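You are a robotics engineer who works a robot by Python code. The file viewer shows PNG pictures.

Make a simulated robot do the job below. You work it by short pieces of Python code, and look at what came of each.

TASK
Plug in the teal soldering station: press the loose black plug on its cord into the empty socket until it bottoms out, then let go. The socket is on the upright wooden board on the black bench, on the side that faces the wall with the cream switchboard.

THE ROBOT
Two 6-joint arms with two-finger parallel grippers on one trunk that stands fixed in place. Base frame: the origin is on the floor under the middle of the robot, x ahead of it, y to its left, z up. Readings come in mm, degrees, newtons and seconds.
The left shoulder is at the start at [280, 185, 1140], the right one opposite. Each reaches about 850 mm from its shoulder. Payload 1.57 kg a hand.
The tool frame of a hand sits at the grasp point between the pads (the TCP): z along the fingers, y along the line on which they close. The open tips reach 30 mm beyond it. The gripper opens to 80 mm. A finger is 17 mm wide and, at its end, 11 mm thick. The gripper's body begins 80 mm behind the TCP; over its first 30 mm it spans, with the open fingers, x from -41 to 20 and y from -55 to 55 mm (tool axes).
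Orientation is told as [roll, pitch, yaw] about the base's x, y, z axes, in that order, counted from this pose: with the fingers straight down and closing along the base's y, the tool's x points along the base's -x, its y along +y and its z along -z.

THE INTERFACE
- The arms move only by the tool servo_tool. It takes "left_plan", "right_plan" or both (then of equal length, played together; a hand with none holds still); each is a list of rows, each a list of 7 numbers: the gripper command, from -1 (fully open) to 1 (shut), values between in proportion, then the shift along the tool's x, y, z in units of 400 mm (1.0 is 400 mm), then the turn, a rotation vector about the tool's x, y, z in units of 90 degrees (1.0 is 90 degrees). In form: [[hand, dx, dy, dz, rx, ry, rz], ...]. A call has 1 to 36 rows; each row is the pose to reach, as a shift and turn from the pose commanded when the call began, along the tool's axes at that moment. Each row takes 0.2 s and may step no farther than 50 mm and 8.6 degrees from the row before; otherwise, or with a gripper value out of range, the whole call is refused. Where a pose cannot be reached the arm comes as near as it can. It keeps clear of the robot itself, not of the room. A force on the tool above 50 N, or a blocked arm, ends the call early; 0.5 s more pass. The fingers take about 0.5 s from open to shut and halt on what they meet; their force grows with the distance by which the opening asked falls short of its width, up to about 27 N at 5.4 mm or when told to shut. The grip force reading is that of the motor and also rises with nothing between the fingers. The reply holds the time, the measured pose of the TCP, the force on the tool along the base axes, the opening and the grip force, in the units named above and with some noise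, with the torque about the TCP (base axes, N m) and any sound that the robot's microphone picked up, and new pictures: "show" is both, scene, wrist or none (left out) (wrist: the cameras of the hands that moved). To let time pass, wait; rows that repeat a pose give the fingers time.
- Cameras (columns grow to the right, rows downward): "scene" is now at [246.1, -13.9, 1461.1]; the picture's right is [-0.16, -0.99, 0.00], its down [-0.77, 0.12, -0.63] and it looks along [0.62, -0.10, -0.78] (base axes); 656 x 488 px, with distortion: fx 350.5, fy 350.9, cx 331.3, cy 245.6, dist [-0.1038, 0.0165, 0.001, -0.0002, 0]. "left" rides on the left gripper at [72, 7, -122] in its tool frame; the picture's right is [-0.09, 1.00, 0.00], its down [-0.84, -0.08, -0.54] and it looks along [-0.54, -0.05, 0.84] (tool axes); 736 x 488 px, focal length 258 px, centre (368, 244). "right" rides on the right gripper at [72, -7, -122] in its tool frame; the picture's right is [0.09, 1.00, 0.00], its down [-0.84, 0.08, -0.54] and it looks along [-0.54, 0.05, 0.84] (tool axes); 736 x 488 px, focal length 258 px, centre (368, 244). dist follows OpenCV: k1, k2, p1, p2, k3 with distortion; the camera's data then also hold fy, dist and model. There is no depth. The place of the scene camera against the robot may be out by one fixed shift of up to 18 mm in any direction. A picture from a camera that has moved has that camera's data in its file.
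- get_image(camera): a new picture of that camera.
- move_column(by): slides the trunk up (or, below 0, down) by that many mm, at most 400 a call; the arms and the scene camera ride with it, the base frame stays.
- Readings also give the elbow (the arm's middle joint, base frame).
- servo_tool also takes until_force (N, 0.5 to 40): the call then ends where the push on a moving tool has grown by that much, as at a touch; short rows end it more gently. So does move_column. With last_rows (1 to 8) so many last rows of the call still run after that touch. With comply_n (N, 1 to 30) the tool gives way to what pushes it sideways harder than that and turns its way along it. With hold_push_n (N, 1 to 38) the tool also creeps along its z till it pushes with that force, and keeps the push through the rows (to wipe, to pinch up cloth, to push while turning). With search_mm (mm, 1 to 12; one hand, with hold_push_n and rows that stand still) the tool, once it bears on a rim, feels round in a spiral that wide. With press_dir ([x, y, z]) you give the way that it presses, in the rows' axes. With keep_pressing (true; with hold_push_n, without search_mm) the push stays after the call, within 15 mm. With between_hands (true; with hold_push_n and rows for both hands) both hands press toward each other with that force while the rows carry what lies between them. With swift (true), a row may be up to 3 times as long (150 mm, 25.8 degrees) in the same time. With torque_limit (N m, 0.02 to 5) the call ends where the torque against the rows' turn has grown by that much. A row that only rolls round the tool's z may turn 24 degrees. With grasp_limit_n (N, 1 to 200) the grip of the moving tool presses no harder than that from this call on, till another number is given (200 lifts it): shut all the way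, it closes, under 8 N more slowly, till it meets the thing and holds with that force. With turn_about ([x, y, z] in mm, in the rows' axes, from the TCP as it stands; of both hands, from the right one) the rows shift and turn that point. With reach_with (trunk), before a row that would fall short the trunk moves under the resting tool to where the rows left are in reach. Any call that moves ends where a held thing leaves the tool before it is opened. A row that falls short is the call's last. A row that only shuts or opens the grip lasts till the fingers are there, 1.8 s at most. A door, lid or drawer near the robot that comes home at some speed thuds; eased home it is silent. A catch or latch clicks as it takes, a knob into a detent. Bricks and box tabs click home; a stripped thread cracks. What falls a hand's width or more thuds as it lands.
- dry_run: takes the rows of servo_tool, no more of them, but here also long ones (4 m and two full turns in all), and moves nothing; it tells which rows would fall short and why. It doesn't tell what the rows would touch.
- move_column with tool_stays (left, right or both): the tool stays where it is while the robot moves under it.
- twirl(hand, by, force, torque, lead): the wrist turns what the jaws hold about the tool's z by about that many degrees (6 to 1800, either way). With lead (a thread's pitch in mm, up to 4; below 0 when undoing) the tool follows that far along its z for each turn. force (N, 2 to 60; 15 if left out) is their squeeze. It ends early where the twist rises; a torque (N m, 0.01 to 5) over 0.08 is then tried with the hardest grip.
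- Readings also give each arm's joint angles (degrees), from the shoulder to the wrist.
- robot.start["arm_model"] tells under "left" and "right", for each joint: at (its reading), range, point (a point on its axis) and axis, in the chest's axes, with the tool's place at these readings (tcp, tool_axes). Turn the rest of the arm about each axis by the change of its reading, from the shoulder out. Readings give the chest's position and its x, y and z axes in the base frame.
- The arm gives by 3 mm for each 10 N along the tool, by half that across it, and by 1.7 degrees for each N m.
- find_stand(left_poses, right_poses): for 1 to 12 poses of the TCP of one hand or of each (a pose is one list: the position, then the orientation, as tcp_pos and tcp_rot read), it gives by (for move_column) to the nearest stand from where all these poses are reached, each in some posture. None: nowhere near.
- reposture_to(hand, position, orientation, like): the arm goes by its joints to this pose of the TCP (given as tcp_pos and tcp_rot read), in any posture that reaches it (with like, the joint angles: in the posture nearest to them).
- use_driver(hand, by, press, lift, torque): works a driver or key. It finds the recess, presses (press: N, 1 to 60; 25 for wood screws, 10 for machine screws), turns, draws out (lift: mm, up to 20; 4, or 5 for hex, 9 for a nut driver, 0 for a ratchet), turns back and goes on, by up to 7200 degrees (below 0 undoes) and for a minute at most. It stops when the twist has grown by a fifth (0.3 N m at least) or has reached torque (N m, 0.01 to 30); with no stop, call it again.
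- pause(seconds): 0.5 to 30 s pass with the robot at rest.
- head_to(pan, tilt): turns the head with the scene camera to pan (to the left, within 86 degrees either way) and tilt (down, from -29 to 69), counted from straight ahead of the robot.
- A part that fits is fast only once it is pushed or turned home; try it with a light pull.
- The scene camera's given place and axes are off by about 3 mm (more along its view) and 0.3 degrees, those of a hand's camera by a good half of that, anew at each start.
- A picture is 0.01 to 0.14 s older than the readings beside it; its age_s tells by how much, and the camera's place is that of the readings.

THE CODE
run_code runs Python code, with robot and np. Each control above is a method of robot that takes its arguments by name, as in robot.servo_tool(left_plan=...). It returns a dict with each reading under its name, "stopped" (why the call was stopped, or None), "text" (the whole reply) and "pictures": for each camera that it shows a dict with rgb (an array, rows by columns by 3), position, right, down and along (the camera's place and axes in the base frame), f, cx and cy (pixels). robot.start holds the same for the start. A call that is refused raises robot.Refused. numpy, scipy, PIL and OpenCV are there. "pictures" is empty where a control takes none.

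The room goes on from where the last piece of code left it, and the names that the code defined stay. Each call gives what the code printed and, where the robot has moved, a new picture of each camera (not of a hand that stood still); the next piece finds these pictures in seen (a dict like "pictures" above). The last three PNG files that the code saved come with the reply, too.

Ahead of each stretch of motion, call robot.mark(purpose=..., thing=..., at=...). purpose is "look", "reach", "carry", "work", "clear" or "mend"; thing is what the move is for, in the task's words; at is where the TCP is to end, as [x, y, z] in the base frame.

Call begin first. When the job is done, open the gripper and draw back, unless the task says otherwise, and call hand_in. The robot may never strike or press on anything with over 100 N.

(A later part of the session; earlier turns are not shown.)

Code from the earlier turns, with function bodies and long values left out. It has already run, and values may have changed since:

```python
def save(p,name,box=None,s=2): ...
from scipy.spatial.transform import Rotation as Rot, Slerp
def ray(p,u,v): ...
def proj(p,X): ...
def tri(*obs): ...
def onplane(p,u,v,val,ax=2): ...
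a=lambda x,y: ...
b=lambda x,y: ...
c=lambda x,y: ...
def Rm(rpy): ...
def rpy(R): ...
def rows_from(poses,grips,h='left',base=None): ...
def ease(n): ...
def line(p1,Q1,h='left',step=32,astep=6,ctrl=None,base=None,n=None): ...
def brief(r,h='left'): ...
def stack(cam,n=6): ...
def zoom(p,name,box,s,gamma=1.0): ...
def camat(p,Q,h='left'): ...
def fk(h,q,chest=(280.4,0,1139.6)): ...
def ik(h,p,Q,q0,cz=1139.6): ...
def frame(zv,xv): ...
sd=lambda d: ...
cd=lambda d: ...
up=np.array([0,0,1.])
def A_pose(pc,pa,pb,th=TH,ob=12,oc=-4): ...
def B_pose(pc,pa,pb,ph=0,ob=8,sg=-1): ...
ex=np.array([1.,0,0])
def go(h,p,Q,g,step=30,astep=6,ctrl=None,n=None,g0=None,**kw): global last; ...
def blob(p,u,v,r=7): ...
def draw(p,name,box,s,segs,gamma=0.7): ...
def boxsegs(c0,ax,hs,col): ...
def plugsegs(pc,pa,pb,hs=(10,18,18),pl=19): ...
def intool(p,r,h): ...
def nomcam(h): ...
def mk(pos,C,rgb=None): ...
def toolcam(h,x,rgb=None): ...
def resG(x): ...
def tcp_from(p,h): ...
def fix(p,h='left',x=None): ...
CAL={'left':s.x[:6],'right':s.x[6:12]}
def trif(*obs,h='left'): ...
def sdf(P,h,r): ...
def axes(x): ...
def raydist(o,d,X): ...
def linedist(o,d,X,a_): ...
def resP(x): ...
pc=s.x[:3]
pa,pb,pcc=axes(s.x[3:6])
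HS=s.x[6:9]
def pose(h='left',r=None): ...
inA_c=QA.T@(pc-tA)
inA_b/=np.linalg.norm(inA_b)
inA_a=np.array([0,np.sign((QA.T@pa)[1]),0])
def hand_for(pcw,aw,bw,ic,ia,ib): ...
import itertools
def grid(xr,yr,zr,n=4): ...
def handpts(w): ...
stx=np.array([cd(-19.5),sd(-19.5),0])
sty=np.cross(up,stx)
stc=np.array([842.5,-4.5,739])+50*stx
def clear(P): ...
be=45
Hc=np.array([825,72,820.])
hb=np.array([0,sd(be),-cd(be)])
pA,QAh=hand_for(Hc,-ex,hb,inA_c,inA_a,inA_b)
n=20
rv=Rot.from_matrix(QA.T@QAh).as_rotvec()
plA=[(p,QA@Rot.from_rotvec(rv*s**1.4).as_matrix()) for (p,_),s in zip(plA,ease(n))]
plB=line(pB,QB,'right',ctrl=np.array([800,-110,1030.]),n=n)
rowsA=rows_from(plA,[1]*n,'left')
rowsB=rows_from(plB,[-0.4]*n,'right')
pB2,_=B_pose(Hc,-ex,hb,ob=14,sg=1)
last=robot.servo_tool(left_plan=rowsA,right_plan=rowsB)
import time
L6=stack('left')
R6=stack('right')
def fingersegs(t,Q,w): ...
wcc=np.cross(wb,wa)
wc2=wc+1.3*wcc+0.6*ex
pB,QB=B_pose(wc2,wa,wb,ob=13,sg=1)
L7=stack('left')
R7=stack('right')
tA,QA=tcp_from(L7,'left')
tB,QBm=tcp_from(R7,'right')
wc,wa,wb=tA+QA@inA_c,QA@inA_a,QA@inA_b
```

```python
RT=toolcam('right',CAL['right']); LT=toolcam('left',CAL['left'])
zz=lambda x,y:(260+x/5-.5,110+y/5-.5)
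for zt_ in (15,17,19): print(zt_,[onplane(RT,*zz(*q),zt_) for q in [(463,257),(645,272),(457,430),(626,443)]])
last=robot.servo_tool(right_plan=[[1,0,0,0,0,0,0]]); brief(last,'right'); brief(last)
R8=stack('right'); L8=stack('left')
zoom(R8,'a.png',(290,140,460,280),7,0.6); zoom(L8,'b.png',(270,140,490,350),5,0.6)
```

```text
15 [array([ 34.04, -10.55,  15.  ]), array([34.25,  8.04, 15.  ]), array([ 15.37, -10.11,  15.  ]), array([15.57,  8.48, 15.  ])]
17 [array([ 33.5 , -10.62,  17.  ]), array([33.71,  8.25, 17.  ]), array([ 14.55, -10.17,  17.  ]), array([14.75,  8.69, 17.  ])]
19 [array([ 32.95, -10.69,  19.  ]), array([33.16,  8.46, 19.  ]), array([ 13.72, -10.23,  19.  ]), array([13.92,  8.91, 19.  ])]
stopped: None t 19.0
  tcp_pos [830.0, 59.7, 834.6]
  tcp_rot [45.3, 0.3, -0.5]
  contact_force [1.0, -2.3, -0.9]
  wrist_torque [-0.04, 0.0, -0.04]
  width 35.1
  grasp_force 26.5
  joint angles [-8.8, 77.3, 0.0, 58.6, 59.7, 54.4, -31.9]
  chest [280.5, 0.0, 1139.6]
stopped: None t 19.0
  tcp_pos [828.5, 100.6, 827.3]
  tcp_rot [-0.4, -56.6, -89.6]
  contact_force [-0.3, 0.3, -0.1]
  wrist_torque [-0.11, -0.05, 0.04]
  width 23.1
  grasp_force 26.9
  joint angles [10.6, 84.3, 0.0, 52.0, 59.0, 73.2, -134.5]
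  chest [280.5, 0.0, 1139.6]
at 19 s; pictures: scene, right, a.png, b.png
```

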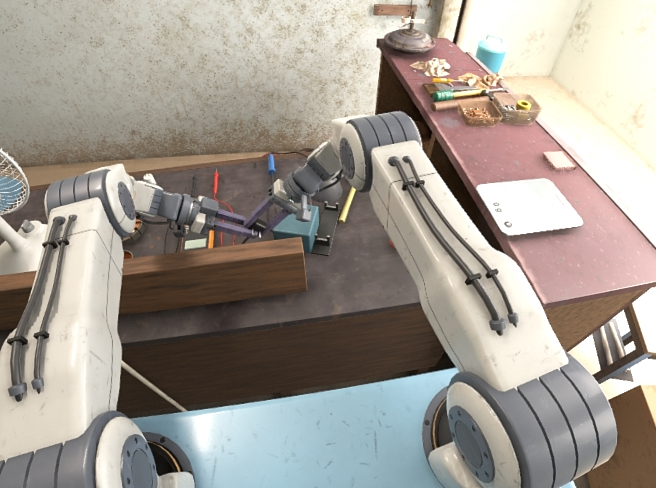

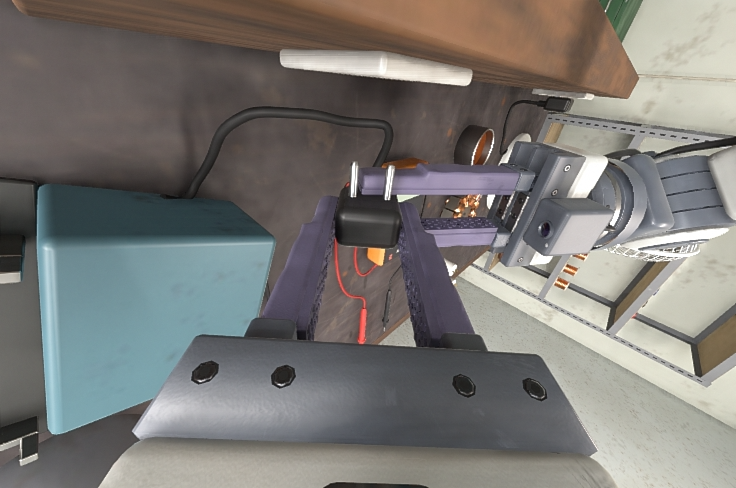

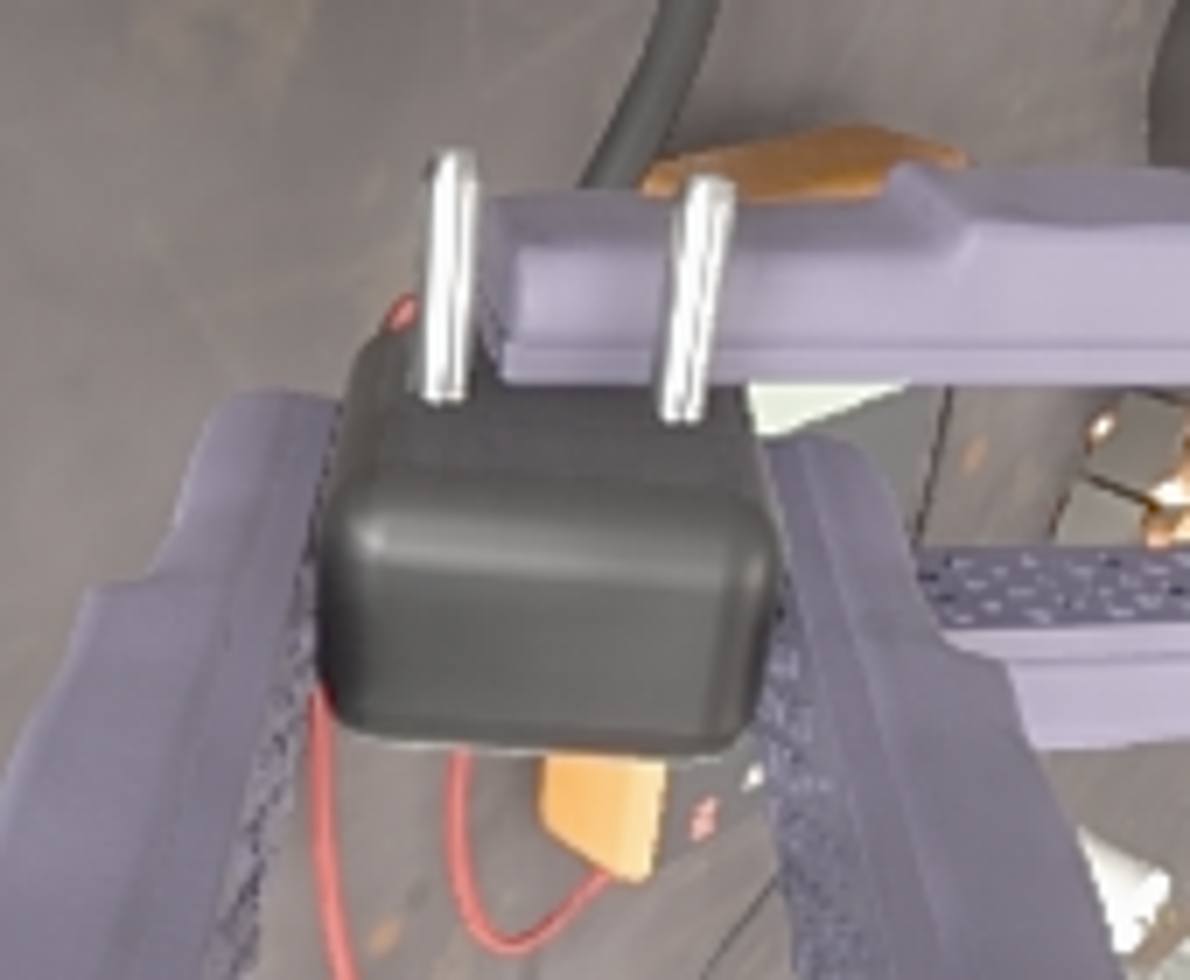

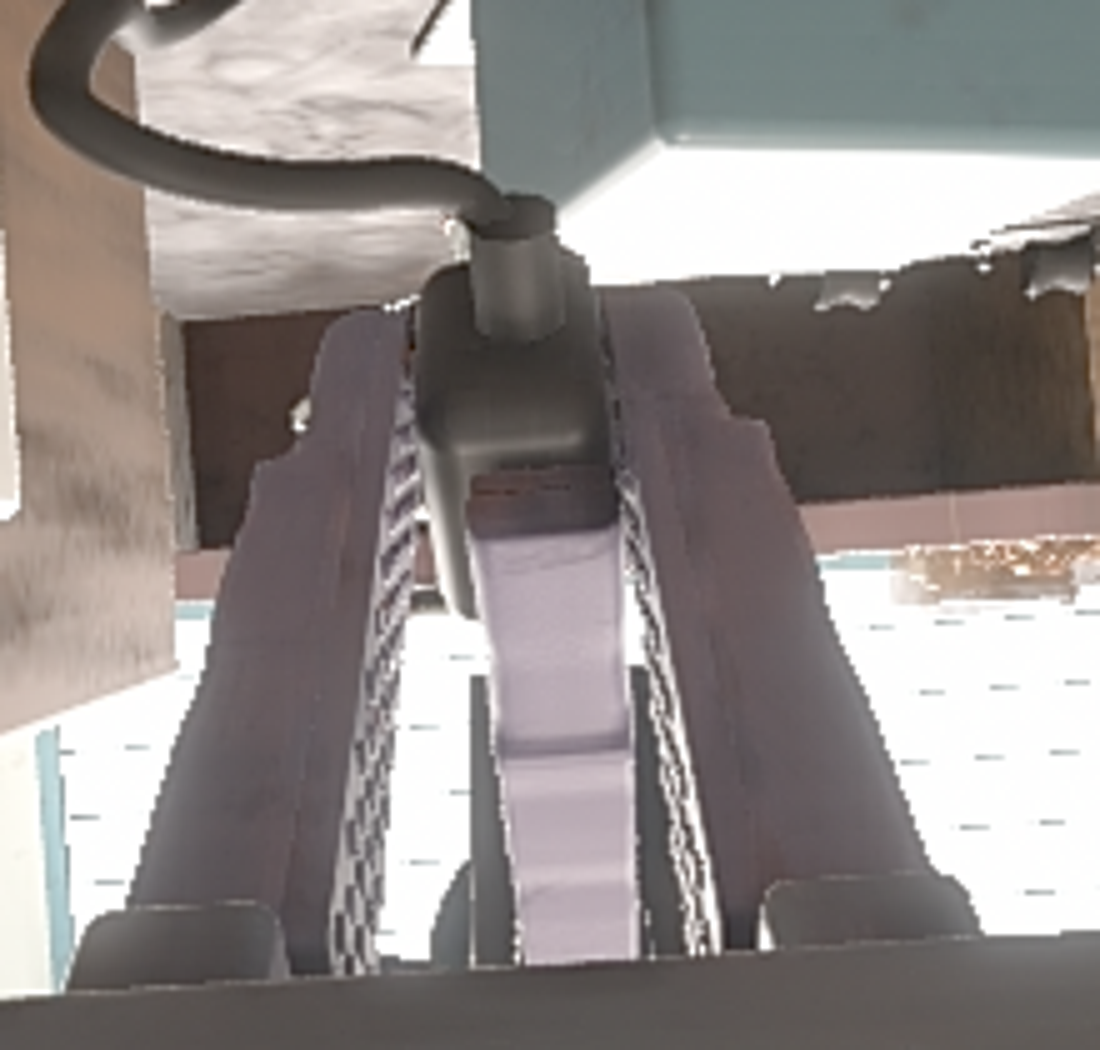

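```python
tA,QA=pose('left')
pObs=np.array([824,192,832.])
plA=[(tA,QA)]+line(pObs,QA,'left',ctrl=tA-50*QA[:,2],n=6)
rowsA=rows_from(plA,[-0.15]*len(plA),'left')
cmdB=(pB.copy(),QB.copy())
pPre=np.array([818,109.8,799.3]); QI=Rm([0,0,0])
plB=line(pPre,QI,'right',base=cmdB,n=9); rowsB=rows_from(plB,[1]*9,'right',base=cmdB)
for p,Q in plB[::2]: print(np.array(list(clear(handpts(35)@Q.T+p).values())))
d=robot.dry_run(left_plan=rowsA)['text']; print(d)
if 'every row' in d:
    robot.mark(purpose='clear',thing='loose black plug',at=[float(v) for v in pObs])
    last=robot.servo_tool(left_plan=rowsA); brief(last); print(last['right_width'],last['right_contact_force'])
    d=robot.dry_run(right_plan=rowsB)['text']; print(d)
    if 'every row' in d and last['stopped'] is None and last['right_width']>33:
        robot.mark(purpose='carry',thing='loose black plug',at=[float(v) for v in pPre])
        last=robot.servo_tool(right_plan=rowsB); brief(last,'right'); cmdB=(pPre.copy(),QI.copy())
time.sleep(0.4)
L9=stack('left'); R9=stack('right')
tA,QA=tcp_from(L9,'left'); tB,QBm=tcp_from(R9,'right'); print(tA,rpy(QA),tB,rpy(QBm))
zl9=zoom(L9,'a.png',(240,110,400,260),7,0.6); zr9=zoom(R9,'b.png',(240,60,520,270),5.5,0.8)
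```

```text
[32.63 59.88 27.82 86.91]
[40.04 57.52 31.15 80.73]
[46.23 54.39 37.16 74.53]
[47.54 51.55 43.44 70.72]
[46.3  50.   47.32 69.3 ]
every row is in reach
stopped: None t 21.2
  tcp_pos [823.9, 188.5, 832.4]
  tcp_rot [-0.5, -56.7, -89.6]
  contact_force [-0.9, 1.0, -0.3]
  wrist_torque [0.0, 0.01, -0.01]
  width 46.3
  grasp_force 0.1
  joint angles [19.5, 88.1, 0.0, 41.6, 52.6, 82.3, -132.7]
  chest [280.5, 0.0, 1139.5]
35.1 [0.2, -1.8, -0.6]
every row is in reach
stopped: None t 23.6
  tcp_pos [818.2, 111.4, 802.0]
  tcp_rot [0.4, 0.2, -0.1]
  contact_force [-0.3, -0.6, 0.7]
  wrist_torque [-0.02, -0.05, 0.04]
  width 35.2
  grasp_force 26.2
  joint angles [-28.6, 94.8, 0.0, 11.9, 0.3, 73.3, 28.7]
  chest [279.2, -0.3, 1138.5]
[824.17 191.51 831.55] [ -0.14 -56.64 -89.89] [818.17 110.66 802.45] [ 0.29  0.07 -0.05]
at 24 s; pictures: scene, right, left, a.png, b.png
```

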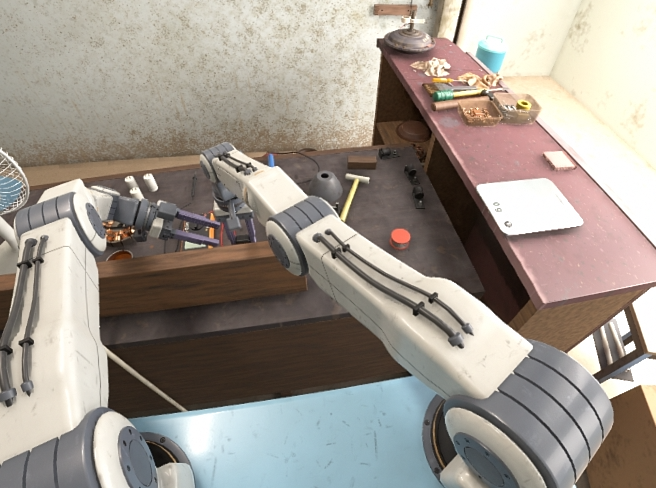

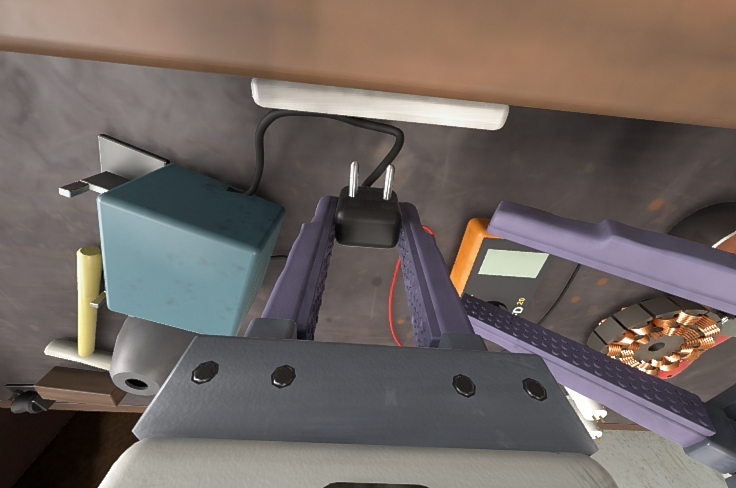

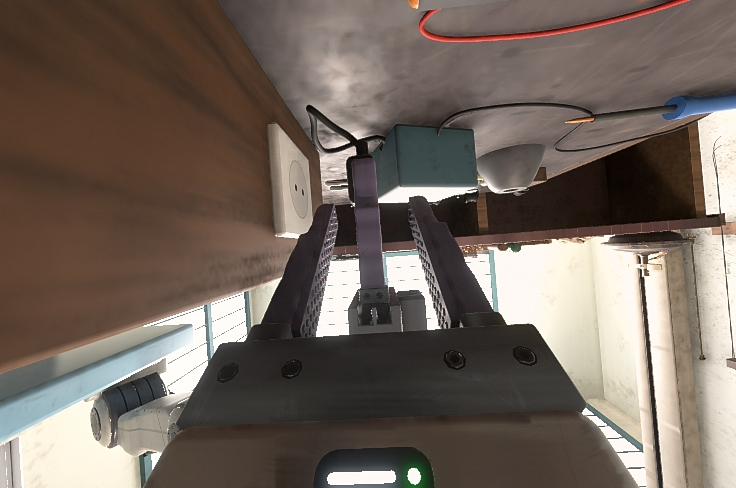

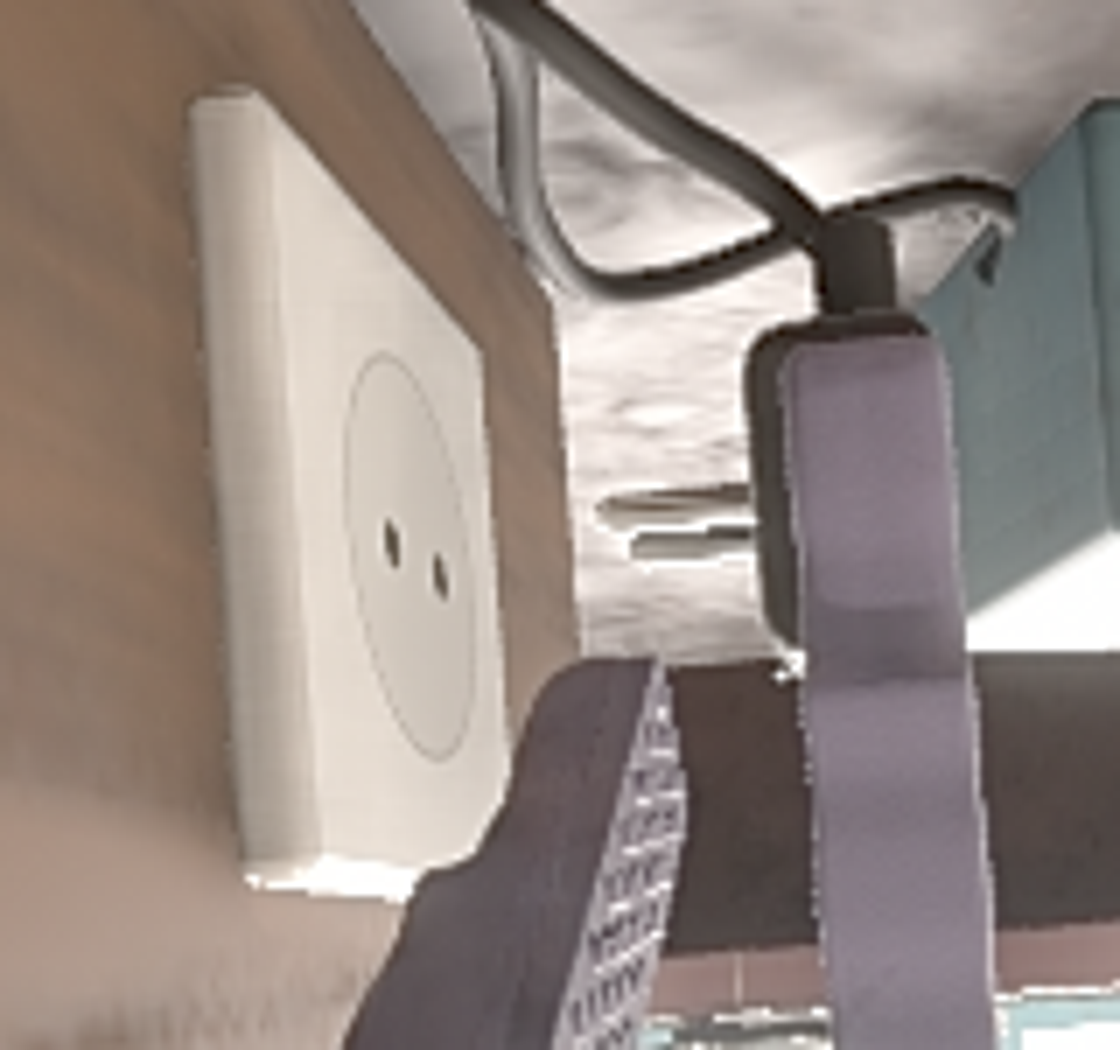

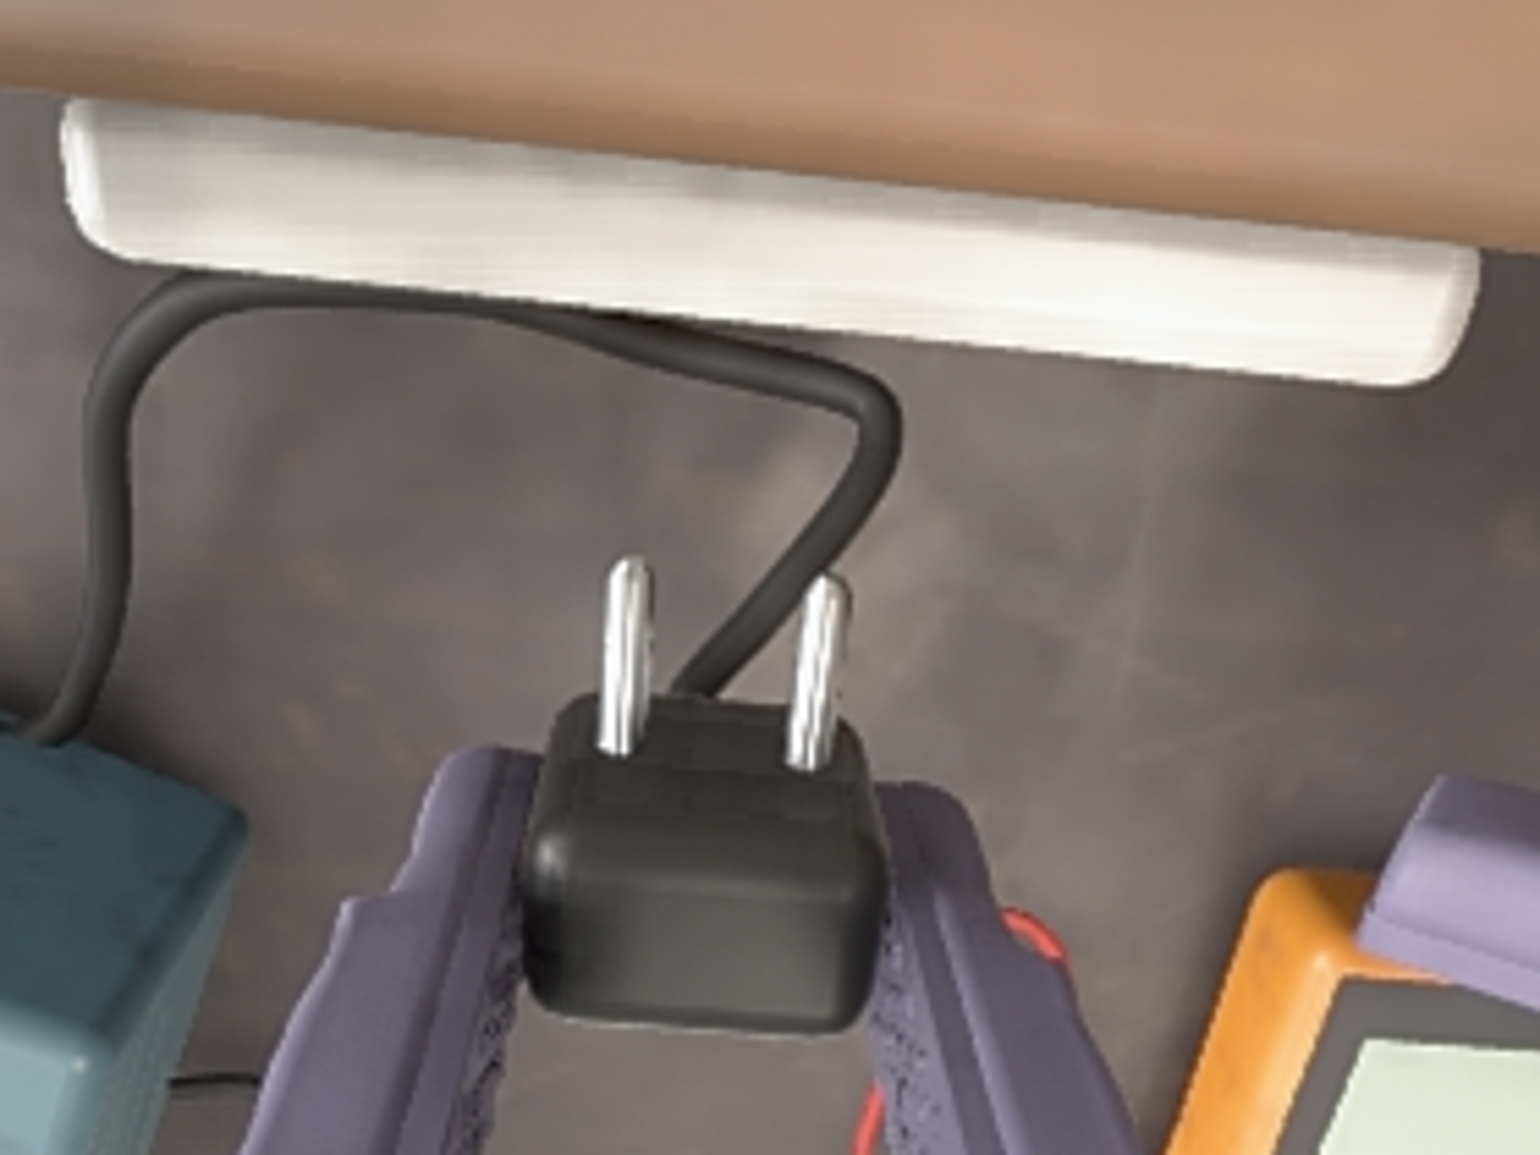

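```python
o=lambda f,x,y:f(x,y)[1:]
pins=[onplane(RT,*o(zr9,*q),18) for q in [(632,556),(829,573),(620,745),(809,760)]]; print(pins,(pins[0]+pins[1])/2)
for zt_ in (-18,-20,-22):
    e=[onplane(RT,*o(zr9,*q),zt_) for q in [(60,140),(1479,275),(140,262),(1390,387),(760,324)]]; print(zt_,e,(e[0]+e[1])/2,e[1]-e[0],np.degrees(np.arctan2(*(e[3]-e[2])[:2])))
F=fix(L9)
ha,hb_=blob(*zl9(393,545),4)[1:],blob(*zl9(440,575),4)[1:]; print(ha,hb_,o(zl9,393,545),o(zl9,440,575))
print('holes',onplane(F,*ha,119.3,1),onplane(F,*hb_,100.3,1))
print('tips',onplane(F,*o(zl9,596,514),119.3,1),onplane(F,*o(zl9,630,548),100.3,1))
print('bases',onplane(F,*o(zl9,748,501),119.3,1),onplane(F,*o(zl9,752,538),100.3,1))
print('plate near edge',[onplane(F,*o(zl9,*q),149.8,1) for q in [(225,92),(280,870),(190,110),(243,860)]])
print('plug face',[onplane(F,*o(zl9,*q),123,1) for q in [(744,370),(762,620)]])
zl9b=zoom(L9,'a.png',(285,165,365,210),18,1.0)
```

```text
[array([33.49, -9.47, 18.  ]), array([33.63,  9.23, 18.  ]), array([14.53, -9.48, 18.  ]), array([14.68,  9.83, 18.  ])] [33.56 -0.12 18.  ]
-18 [array([ 64.55, -44.16, -18.  ]), array([ 65.41,  43.21, -18.  ]), array([ 58.42, -40.19, -18.  ]), array([ 58.59,  39.95, -18.  ]), array([ 58.5 ,  -1.31, -18.  ])] [ 64.98  -0.48 -18.  ] [ 0.86 87.37  0.  ] 0.1251252538641196
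-20 [array([ 64.66, -43.39, -20.  ]), array([ 65.51,  42.23, -20.  ]), array([ 58.65, -39.5 , -20.  ]), array([ 58.82,  39.03, -20.  ]), array([ 58.74,  -1.4 , -20.  ])] [ 65.09  -0.58 -20.  ] [ 0.85 85.62  0.  ] 0.12512525386411377
-22 [array([ 64.78, -42.62, -22.  ]), array([ 65.61,  41.24, -22.  ]), array([ 58.89, -38.81, -22.  ]), array([ 59.06,  38.11, -22.  ]), array([ 58.97,  -1.49, -22.  ])] [ 65.19  -0.69 -22.  ] [ 0.83 83.86  0.  ] 0.12512525386411824
(np.float64(295.66006756710453), np.float64(187.08449999657367)) (np.float64(302.52254881067523), np.float64(191.97491844395992)) (295.64285714285717, 187.35714285714286) (302.35714285714283, 191.64285714285714)
holes [760.24 119.3  783.05] [760.28 100.3  783.24]
tips [785.2  119.3  781.76] [785.53 100.3  781.61]
bases [803.64 119.3  781.85] [801.62 100.3  781.73]
plate near edge [array([755.69, 149.8 , 742.22]), array([755.41, 149.8 , 823.79]), array([751.83, 149.8 , 743.73]), array([751.57, 149.8 , 822.43])]
plug face [array([804.78, 123.  , 767.36]), array([804.63, 123.  , 796.96])]
at 24 s; pictures: a.png
```

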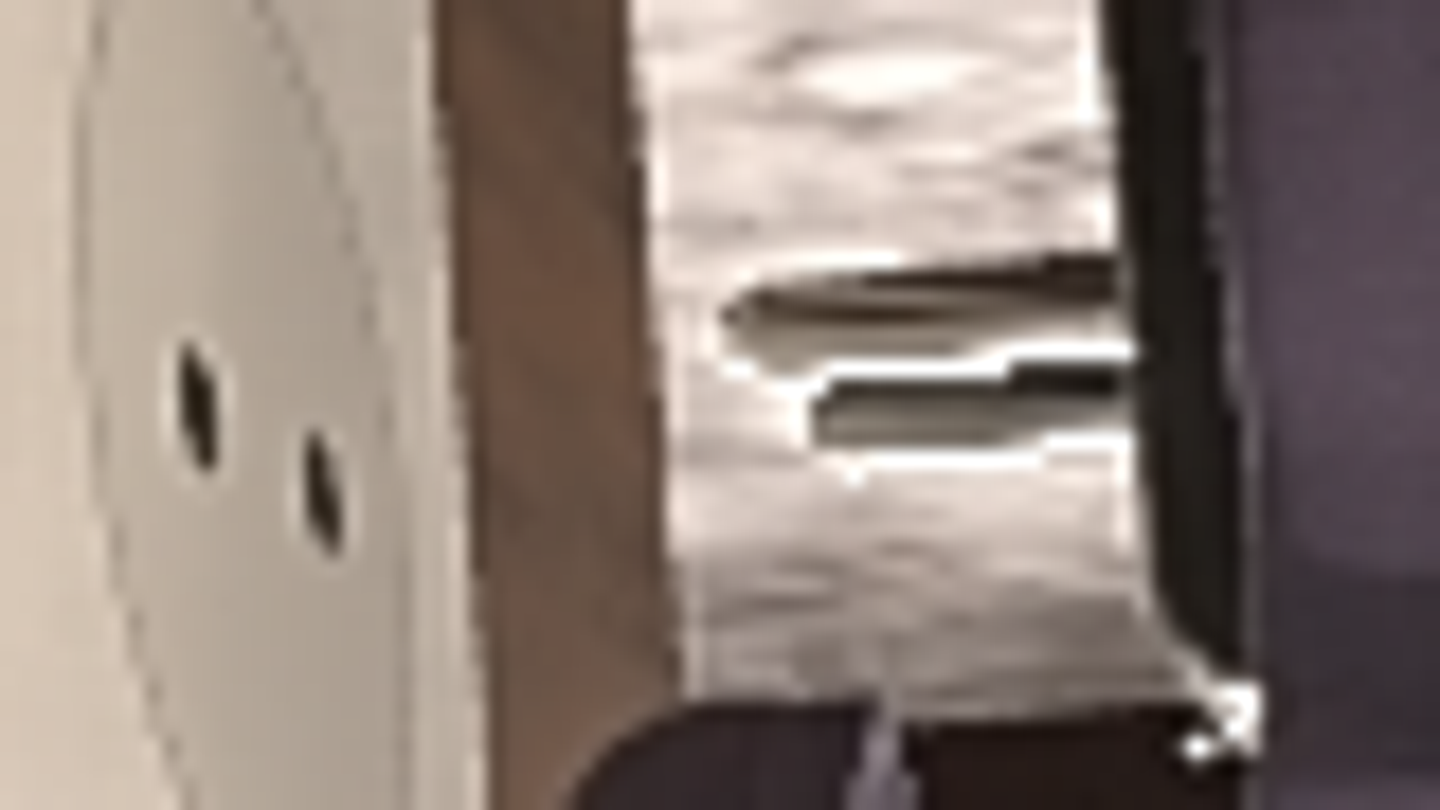

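```python
def shift(h,d,g,n=3,Q=None,**kw):
    global last
    Q=QI if Q is None else Q
    rows=[[float(g)]+list(map(float,Q.T@np.array(d,float)*s/400))+[0,0,0] for s in ease(n)]
    last=robot.servo_tool(**{h+'_plan':rows},**kw); brief(last,h); return last
robot.mark(purpose='carry',thing='loose black plug',at=[796,109.2,800.4])
shift('right',[-22,-0.6,1.1],1,n=4,until_force=6)
time.sleep(0.3)
L10=stack('left'); R10=stack('right'); print(tcp_from(R10,'right')[0])
zl=zoom(L10,'a.png',(280,165,350,215),18,1.0)
```

```text
stopped: None t 25.0
  tcp_pos [797.1, 111.5, 803.3]
  tcp_rot [0.4, 0.1, 0.0]
  contact_force [0.0, -1.2, 0.1]
  wrist_torque [-0.06, -0.09, 0.05]
  width 35.2
  grasp_force 27.1
  joint angles [-29.7, 81.0, 0.0, 41.7, 0.4, 57.1, 29.5]
  chest [280.8, 0.4, 1140.2]
[796.56 111.3  802.91]
at 25 s; pictures: scene, right, a.png
```

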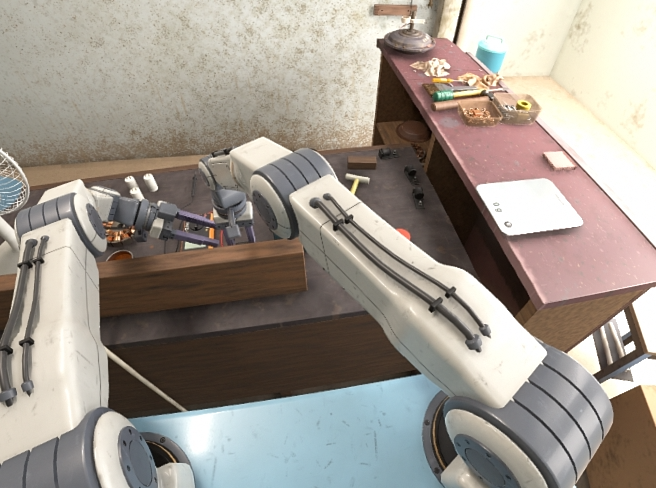

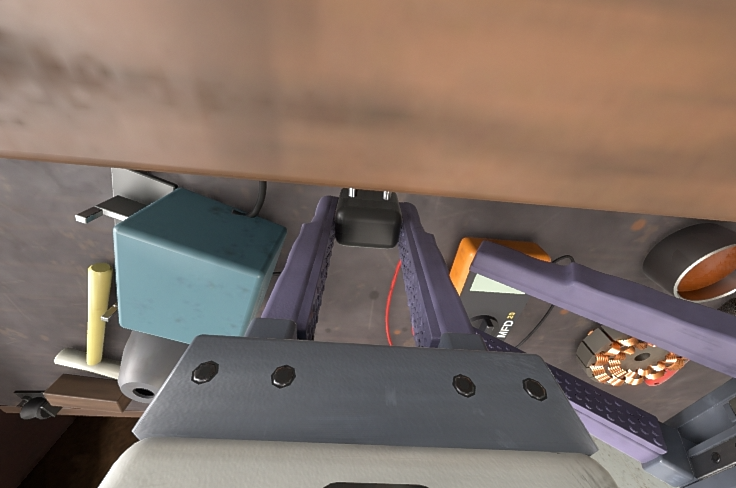

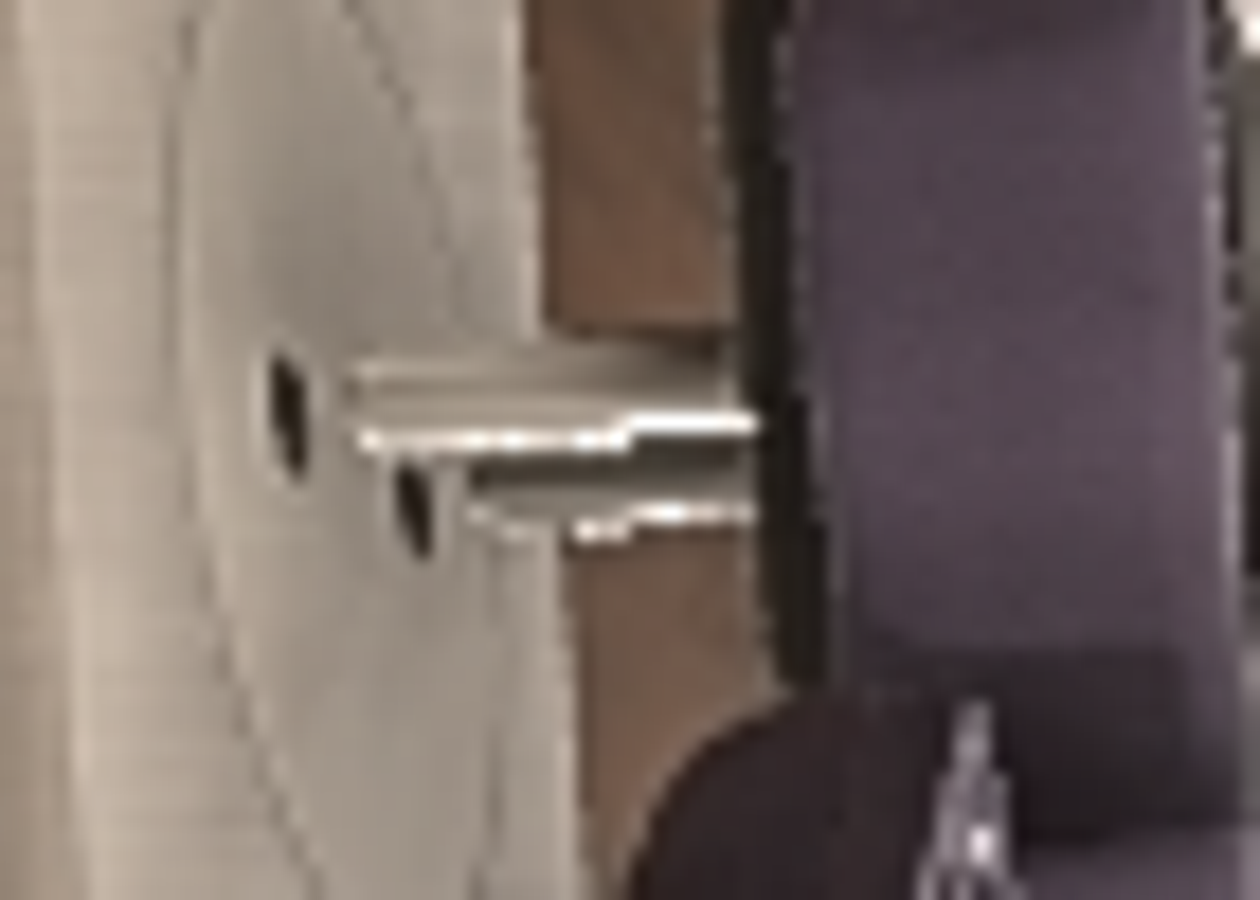

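```python
robot.mark(purpose='work',thing='black plug into the empty socket',at=[774,109.2,800.6])
shift('right',[-24,0,0.3],1,n=8,until_force=15); print(last['text'])
L11=stack('left')
zl=zoom(L11,'a.png',(265,120,385,240),9,0.8)
```

```text
stopped: None t 26.9
  tcp_pos [779.1, 109.9, 803.7]
  tcp_rot [0.2, -1.2, -0.2]
  contact_force [13.5, -0.6, 0.7]
  wrist_torque [-0.15, -0.41, 0.05]
  width 35.2
  grasp_force 27.3
  joint angles [-30.7, 75.6, 0.0, 53.8, -0.4, 49.3, 31.1]
  chest [281.3, 0.4, 1140.1]
time_s: 26.9
left_tcp_pos: [824.2, 188.6, 832.2]
left_tcp_rot: [-0.4, -56.7, -89.6]
left_contact_force: [0.5, -0.3, 0.2]
left_wrist_torque: [0.02, -0.02, -0.01]
left_width: 46.3
left_grasp_force: 0.1
left_joint angles: [19.5, 88.1, 0.0, 41.6, 52.6, 82.2, -132.7]
left_elbow: [591.6, 294.6, 1115.9]
right_tcp_pos: [779.1, 109.9, 803.7]
right_tcp_rot: [0.2, -1.2, -0.2]
right_contact_force: [13.5, -0.6, 0.7]
right_wrist_torque: [-0.15, -0.41, 0.05]
right_width: 35.2
right_grasp_force: 27.3
right_joint angles: [-30.7, 75.6, 0.0, 53.8, -0.4, 49.3, 31.1]
right_elbow: [562.2, -21.0, 1188.3]
right joints allow a turn about the tool's z of: [140.0, -200.0]
trunk travel left (down, up): [-735.0, 255.0]
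chest position: [281.3, 0.4, 1140.1]
chest axes: [[1.0, -0.0001, -0.0006], [0.0001, 1.0, 0.0], [0.0006, 0.0, 1.0]]
head pan, tilt: [-9.2, 51.3]
at 27 s; pictures: scene, right, a.png
```

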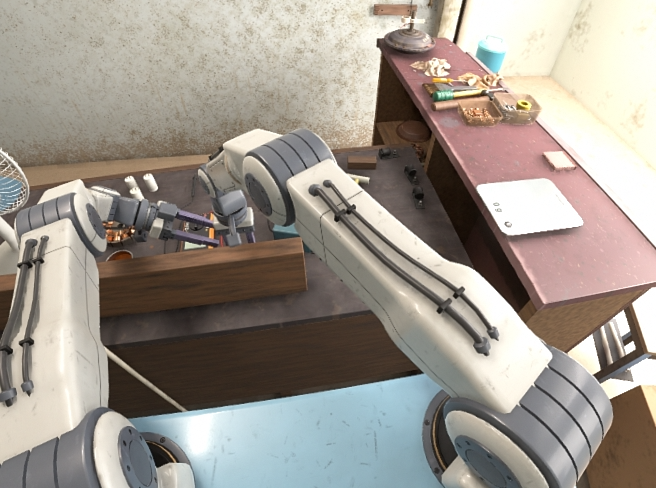

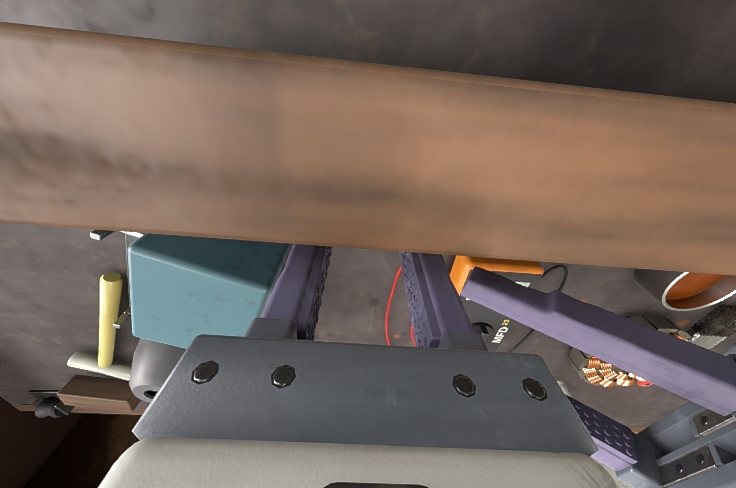

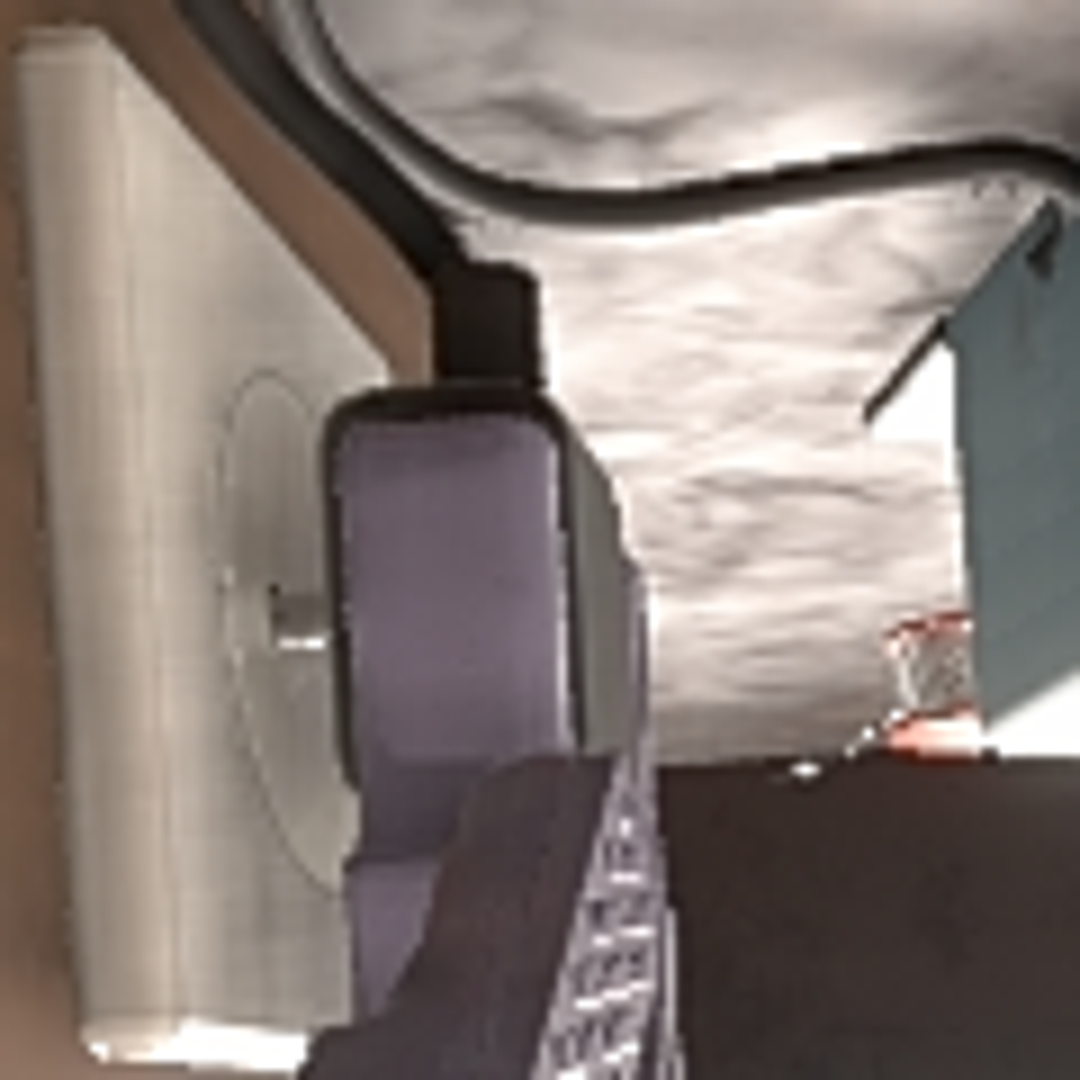

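```python
rows=[[1,12*s/400,0,0,0,1.6*s/90,0] for s in np.linspace(1/6,1,6).tolist()]
last=robot.servo_tool(right_plan=rows,until_force=16,turn_about=[15,0,18]); brief(last,'right'); print([l for l in last['text'].split('\n') if 'sound' in l or 'click' in l])
L12=stack('left')
zl=zoom(L12,'a.png',(265,120,385,240),9,0.8)
```

```text
stopped: stopped in row 6 (right hand): the force on the tool changed by as much as was asked; the commanded pose now lies on the row's line, as far along as the tool got t 28.7
  tcp_pos [774.2, 109.3, 803.1]
  tcp_rot [0.2, -0.5, -0.1]
  contact_force [-3.9, -0.8, 0.8]
  wrist_torque [-0.01, 0.06, 0.04]
  width 35.2
  grasp_force 26.5
  joint angles [-30.9, 75.3, 0.0, 54.7, -0.2, 49.5, 31.2]
  chest [280.4, 0.6, 1140.3]
[]
at 29 s; pictures: scene, right, a.png
```

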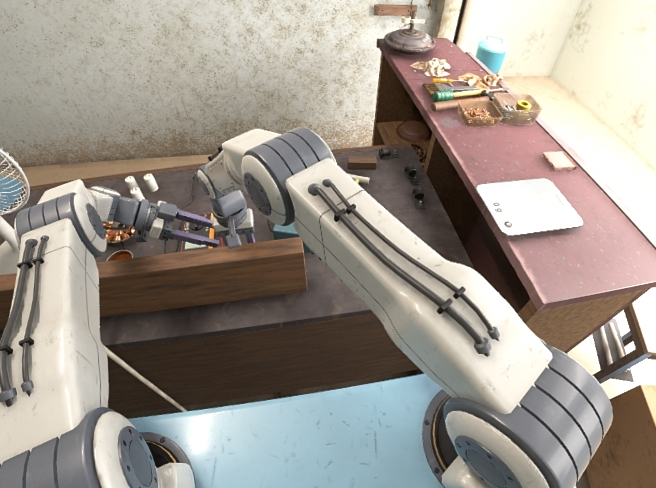

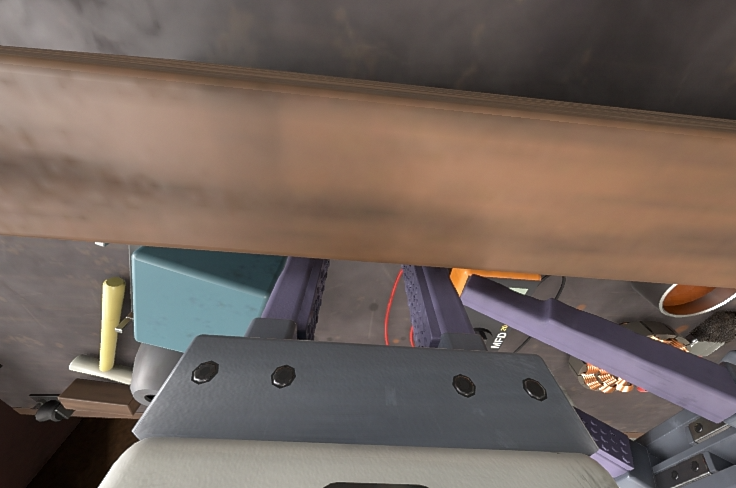

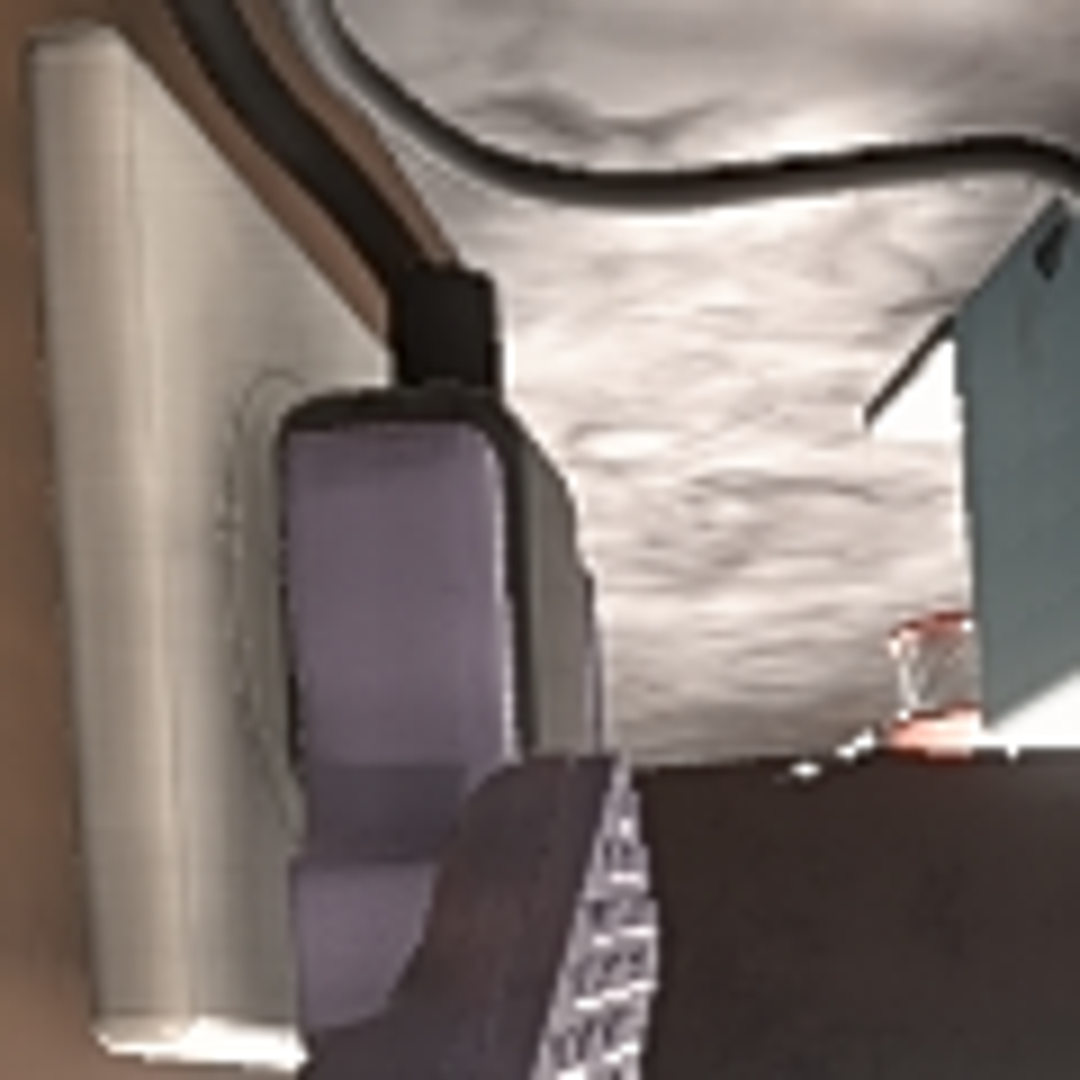

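```python
F9,F12=fix(L9),fix(L12)
def edge(p,v,u0,u1,rows=3):
    g=np.asarray(p['rgb'],float).mean(2)[v-rows//2:v+rows//2+1,u0:u1].mean(0); d=np.abs(np.diff(g)); i=d.argmax(); sl=slice(max(i-1,0),i+2)
    return u0+0.5+(np.arange(len(d))[sl]*d[sl]).sum()/d[sl].sum()
for nm,F,zf_,rel_,face in (('before',F9,zl9,[(817,280),(896,280)],(746,400)),('now',F12,zl,[(391,340),(502,340)],(278,470))):
    pe=np.mean([onplane(F,edge(F,v,264,276),v,149.8,1)[0] for v in (140,150,160,170)])
    r_=np.mean([onplane(F,*o(zf_,*q),109.8,1)[0] for q in rel_])
    print(nm,'plate foot',pe,'relief',r_,'rel',r_-pe,'face',onplane(F,*o(zf_,*face),123,1)[0]-pe)
print('socket face rel',760.25-np.mean([onplane(F9,edge(F9,v,264,276),v,149.8,1)[0] for v in (140,150,160,170)]))
```

```text
before plate foot 752.0111679043022 relief 818.248337006379 rel 66.23716910207679 face 52.73308630747226
now plate foot 752.0297643881772 relief 774.6955853202548 rel 22.665820932077622 face 9.30457060459753
socket face rel 8.23883209569783
at 29 s; pictures: none, as the robot has not moved
```

```python
rows=[[1,13*s/400,0,0,0,2.0*s/90,0] for s in (0.25,0.5,0.72,0.9,1.0)]
last=robot.servo_tool(right_plan=rows,turn_about=[15,0,18]); brief(last,'right')
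L13=stack('left'); zl=zoom(L13,'a.png',(265,120,385,240),9,0.8)
def seat(Lx):
    F=fix(Lx); pe=np.mean([onplane(F,edge(F,v,260,274),v,149.8,1)[0] for v in range(135,185,3)])
    re_=np.mean([onplane(F,edge(F,v,314,326,1),v,109.8,1)[0] for v in range(154,161)])
    fa=np.mean([onplane(F,edge(F,v,291,300,1),v,123,1)[0] for v in range(170,200,2)])
    return round(re_-pe,2),round(fa-pe,2)
print(seat(L12),seat(L13))
```

```text
stopped: None t 30.0
  tcp_pos [774.2, 109.2, 803.1]
  tcp_rot [0.3, -0.6, -0.1]
  contact_force [23.4, -0.1, -1.1]
  wrist_torque [-0.27, -0.34, 0.06]
  width 35.2
  grasp_force 26.8
  joint angles [-30.9, 74.8, 0.0, 55.6, -0.1, 48.9, 31.1]
  chest [280.4, -0.7, 1139.2]
(np.float64(27.98), np.float64(8.45)) (np.float64(27.95), np.float64(9.06))
at 30 s; pictures: scene, a.png
```

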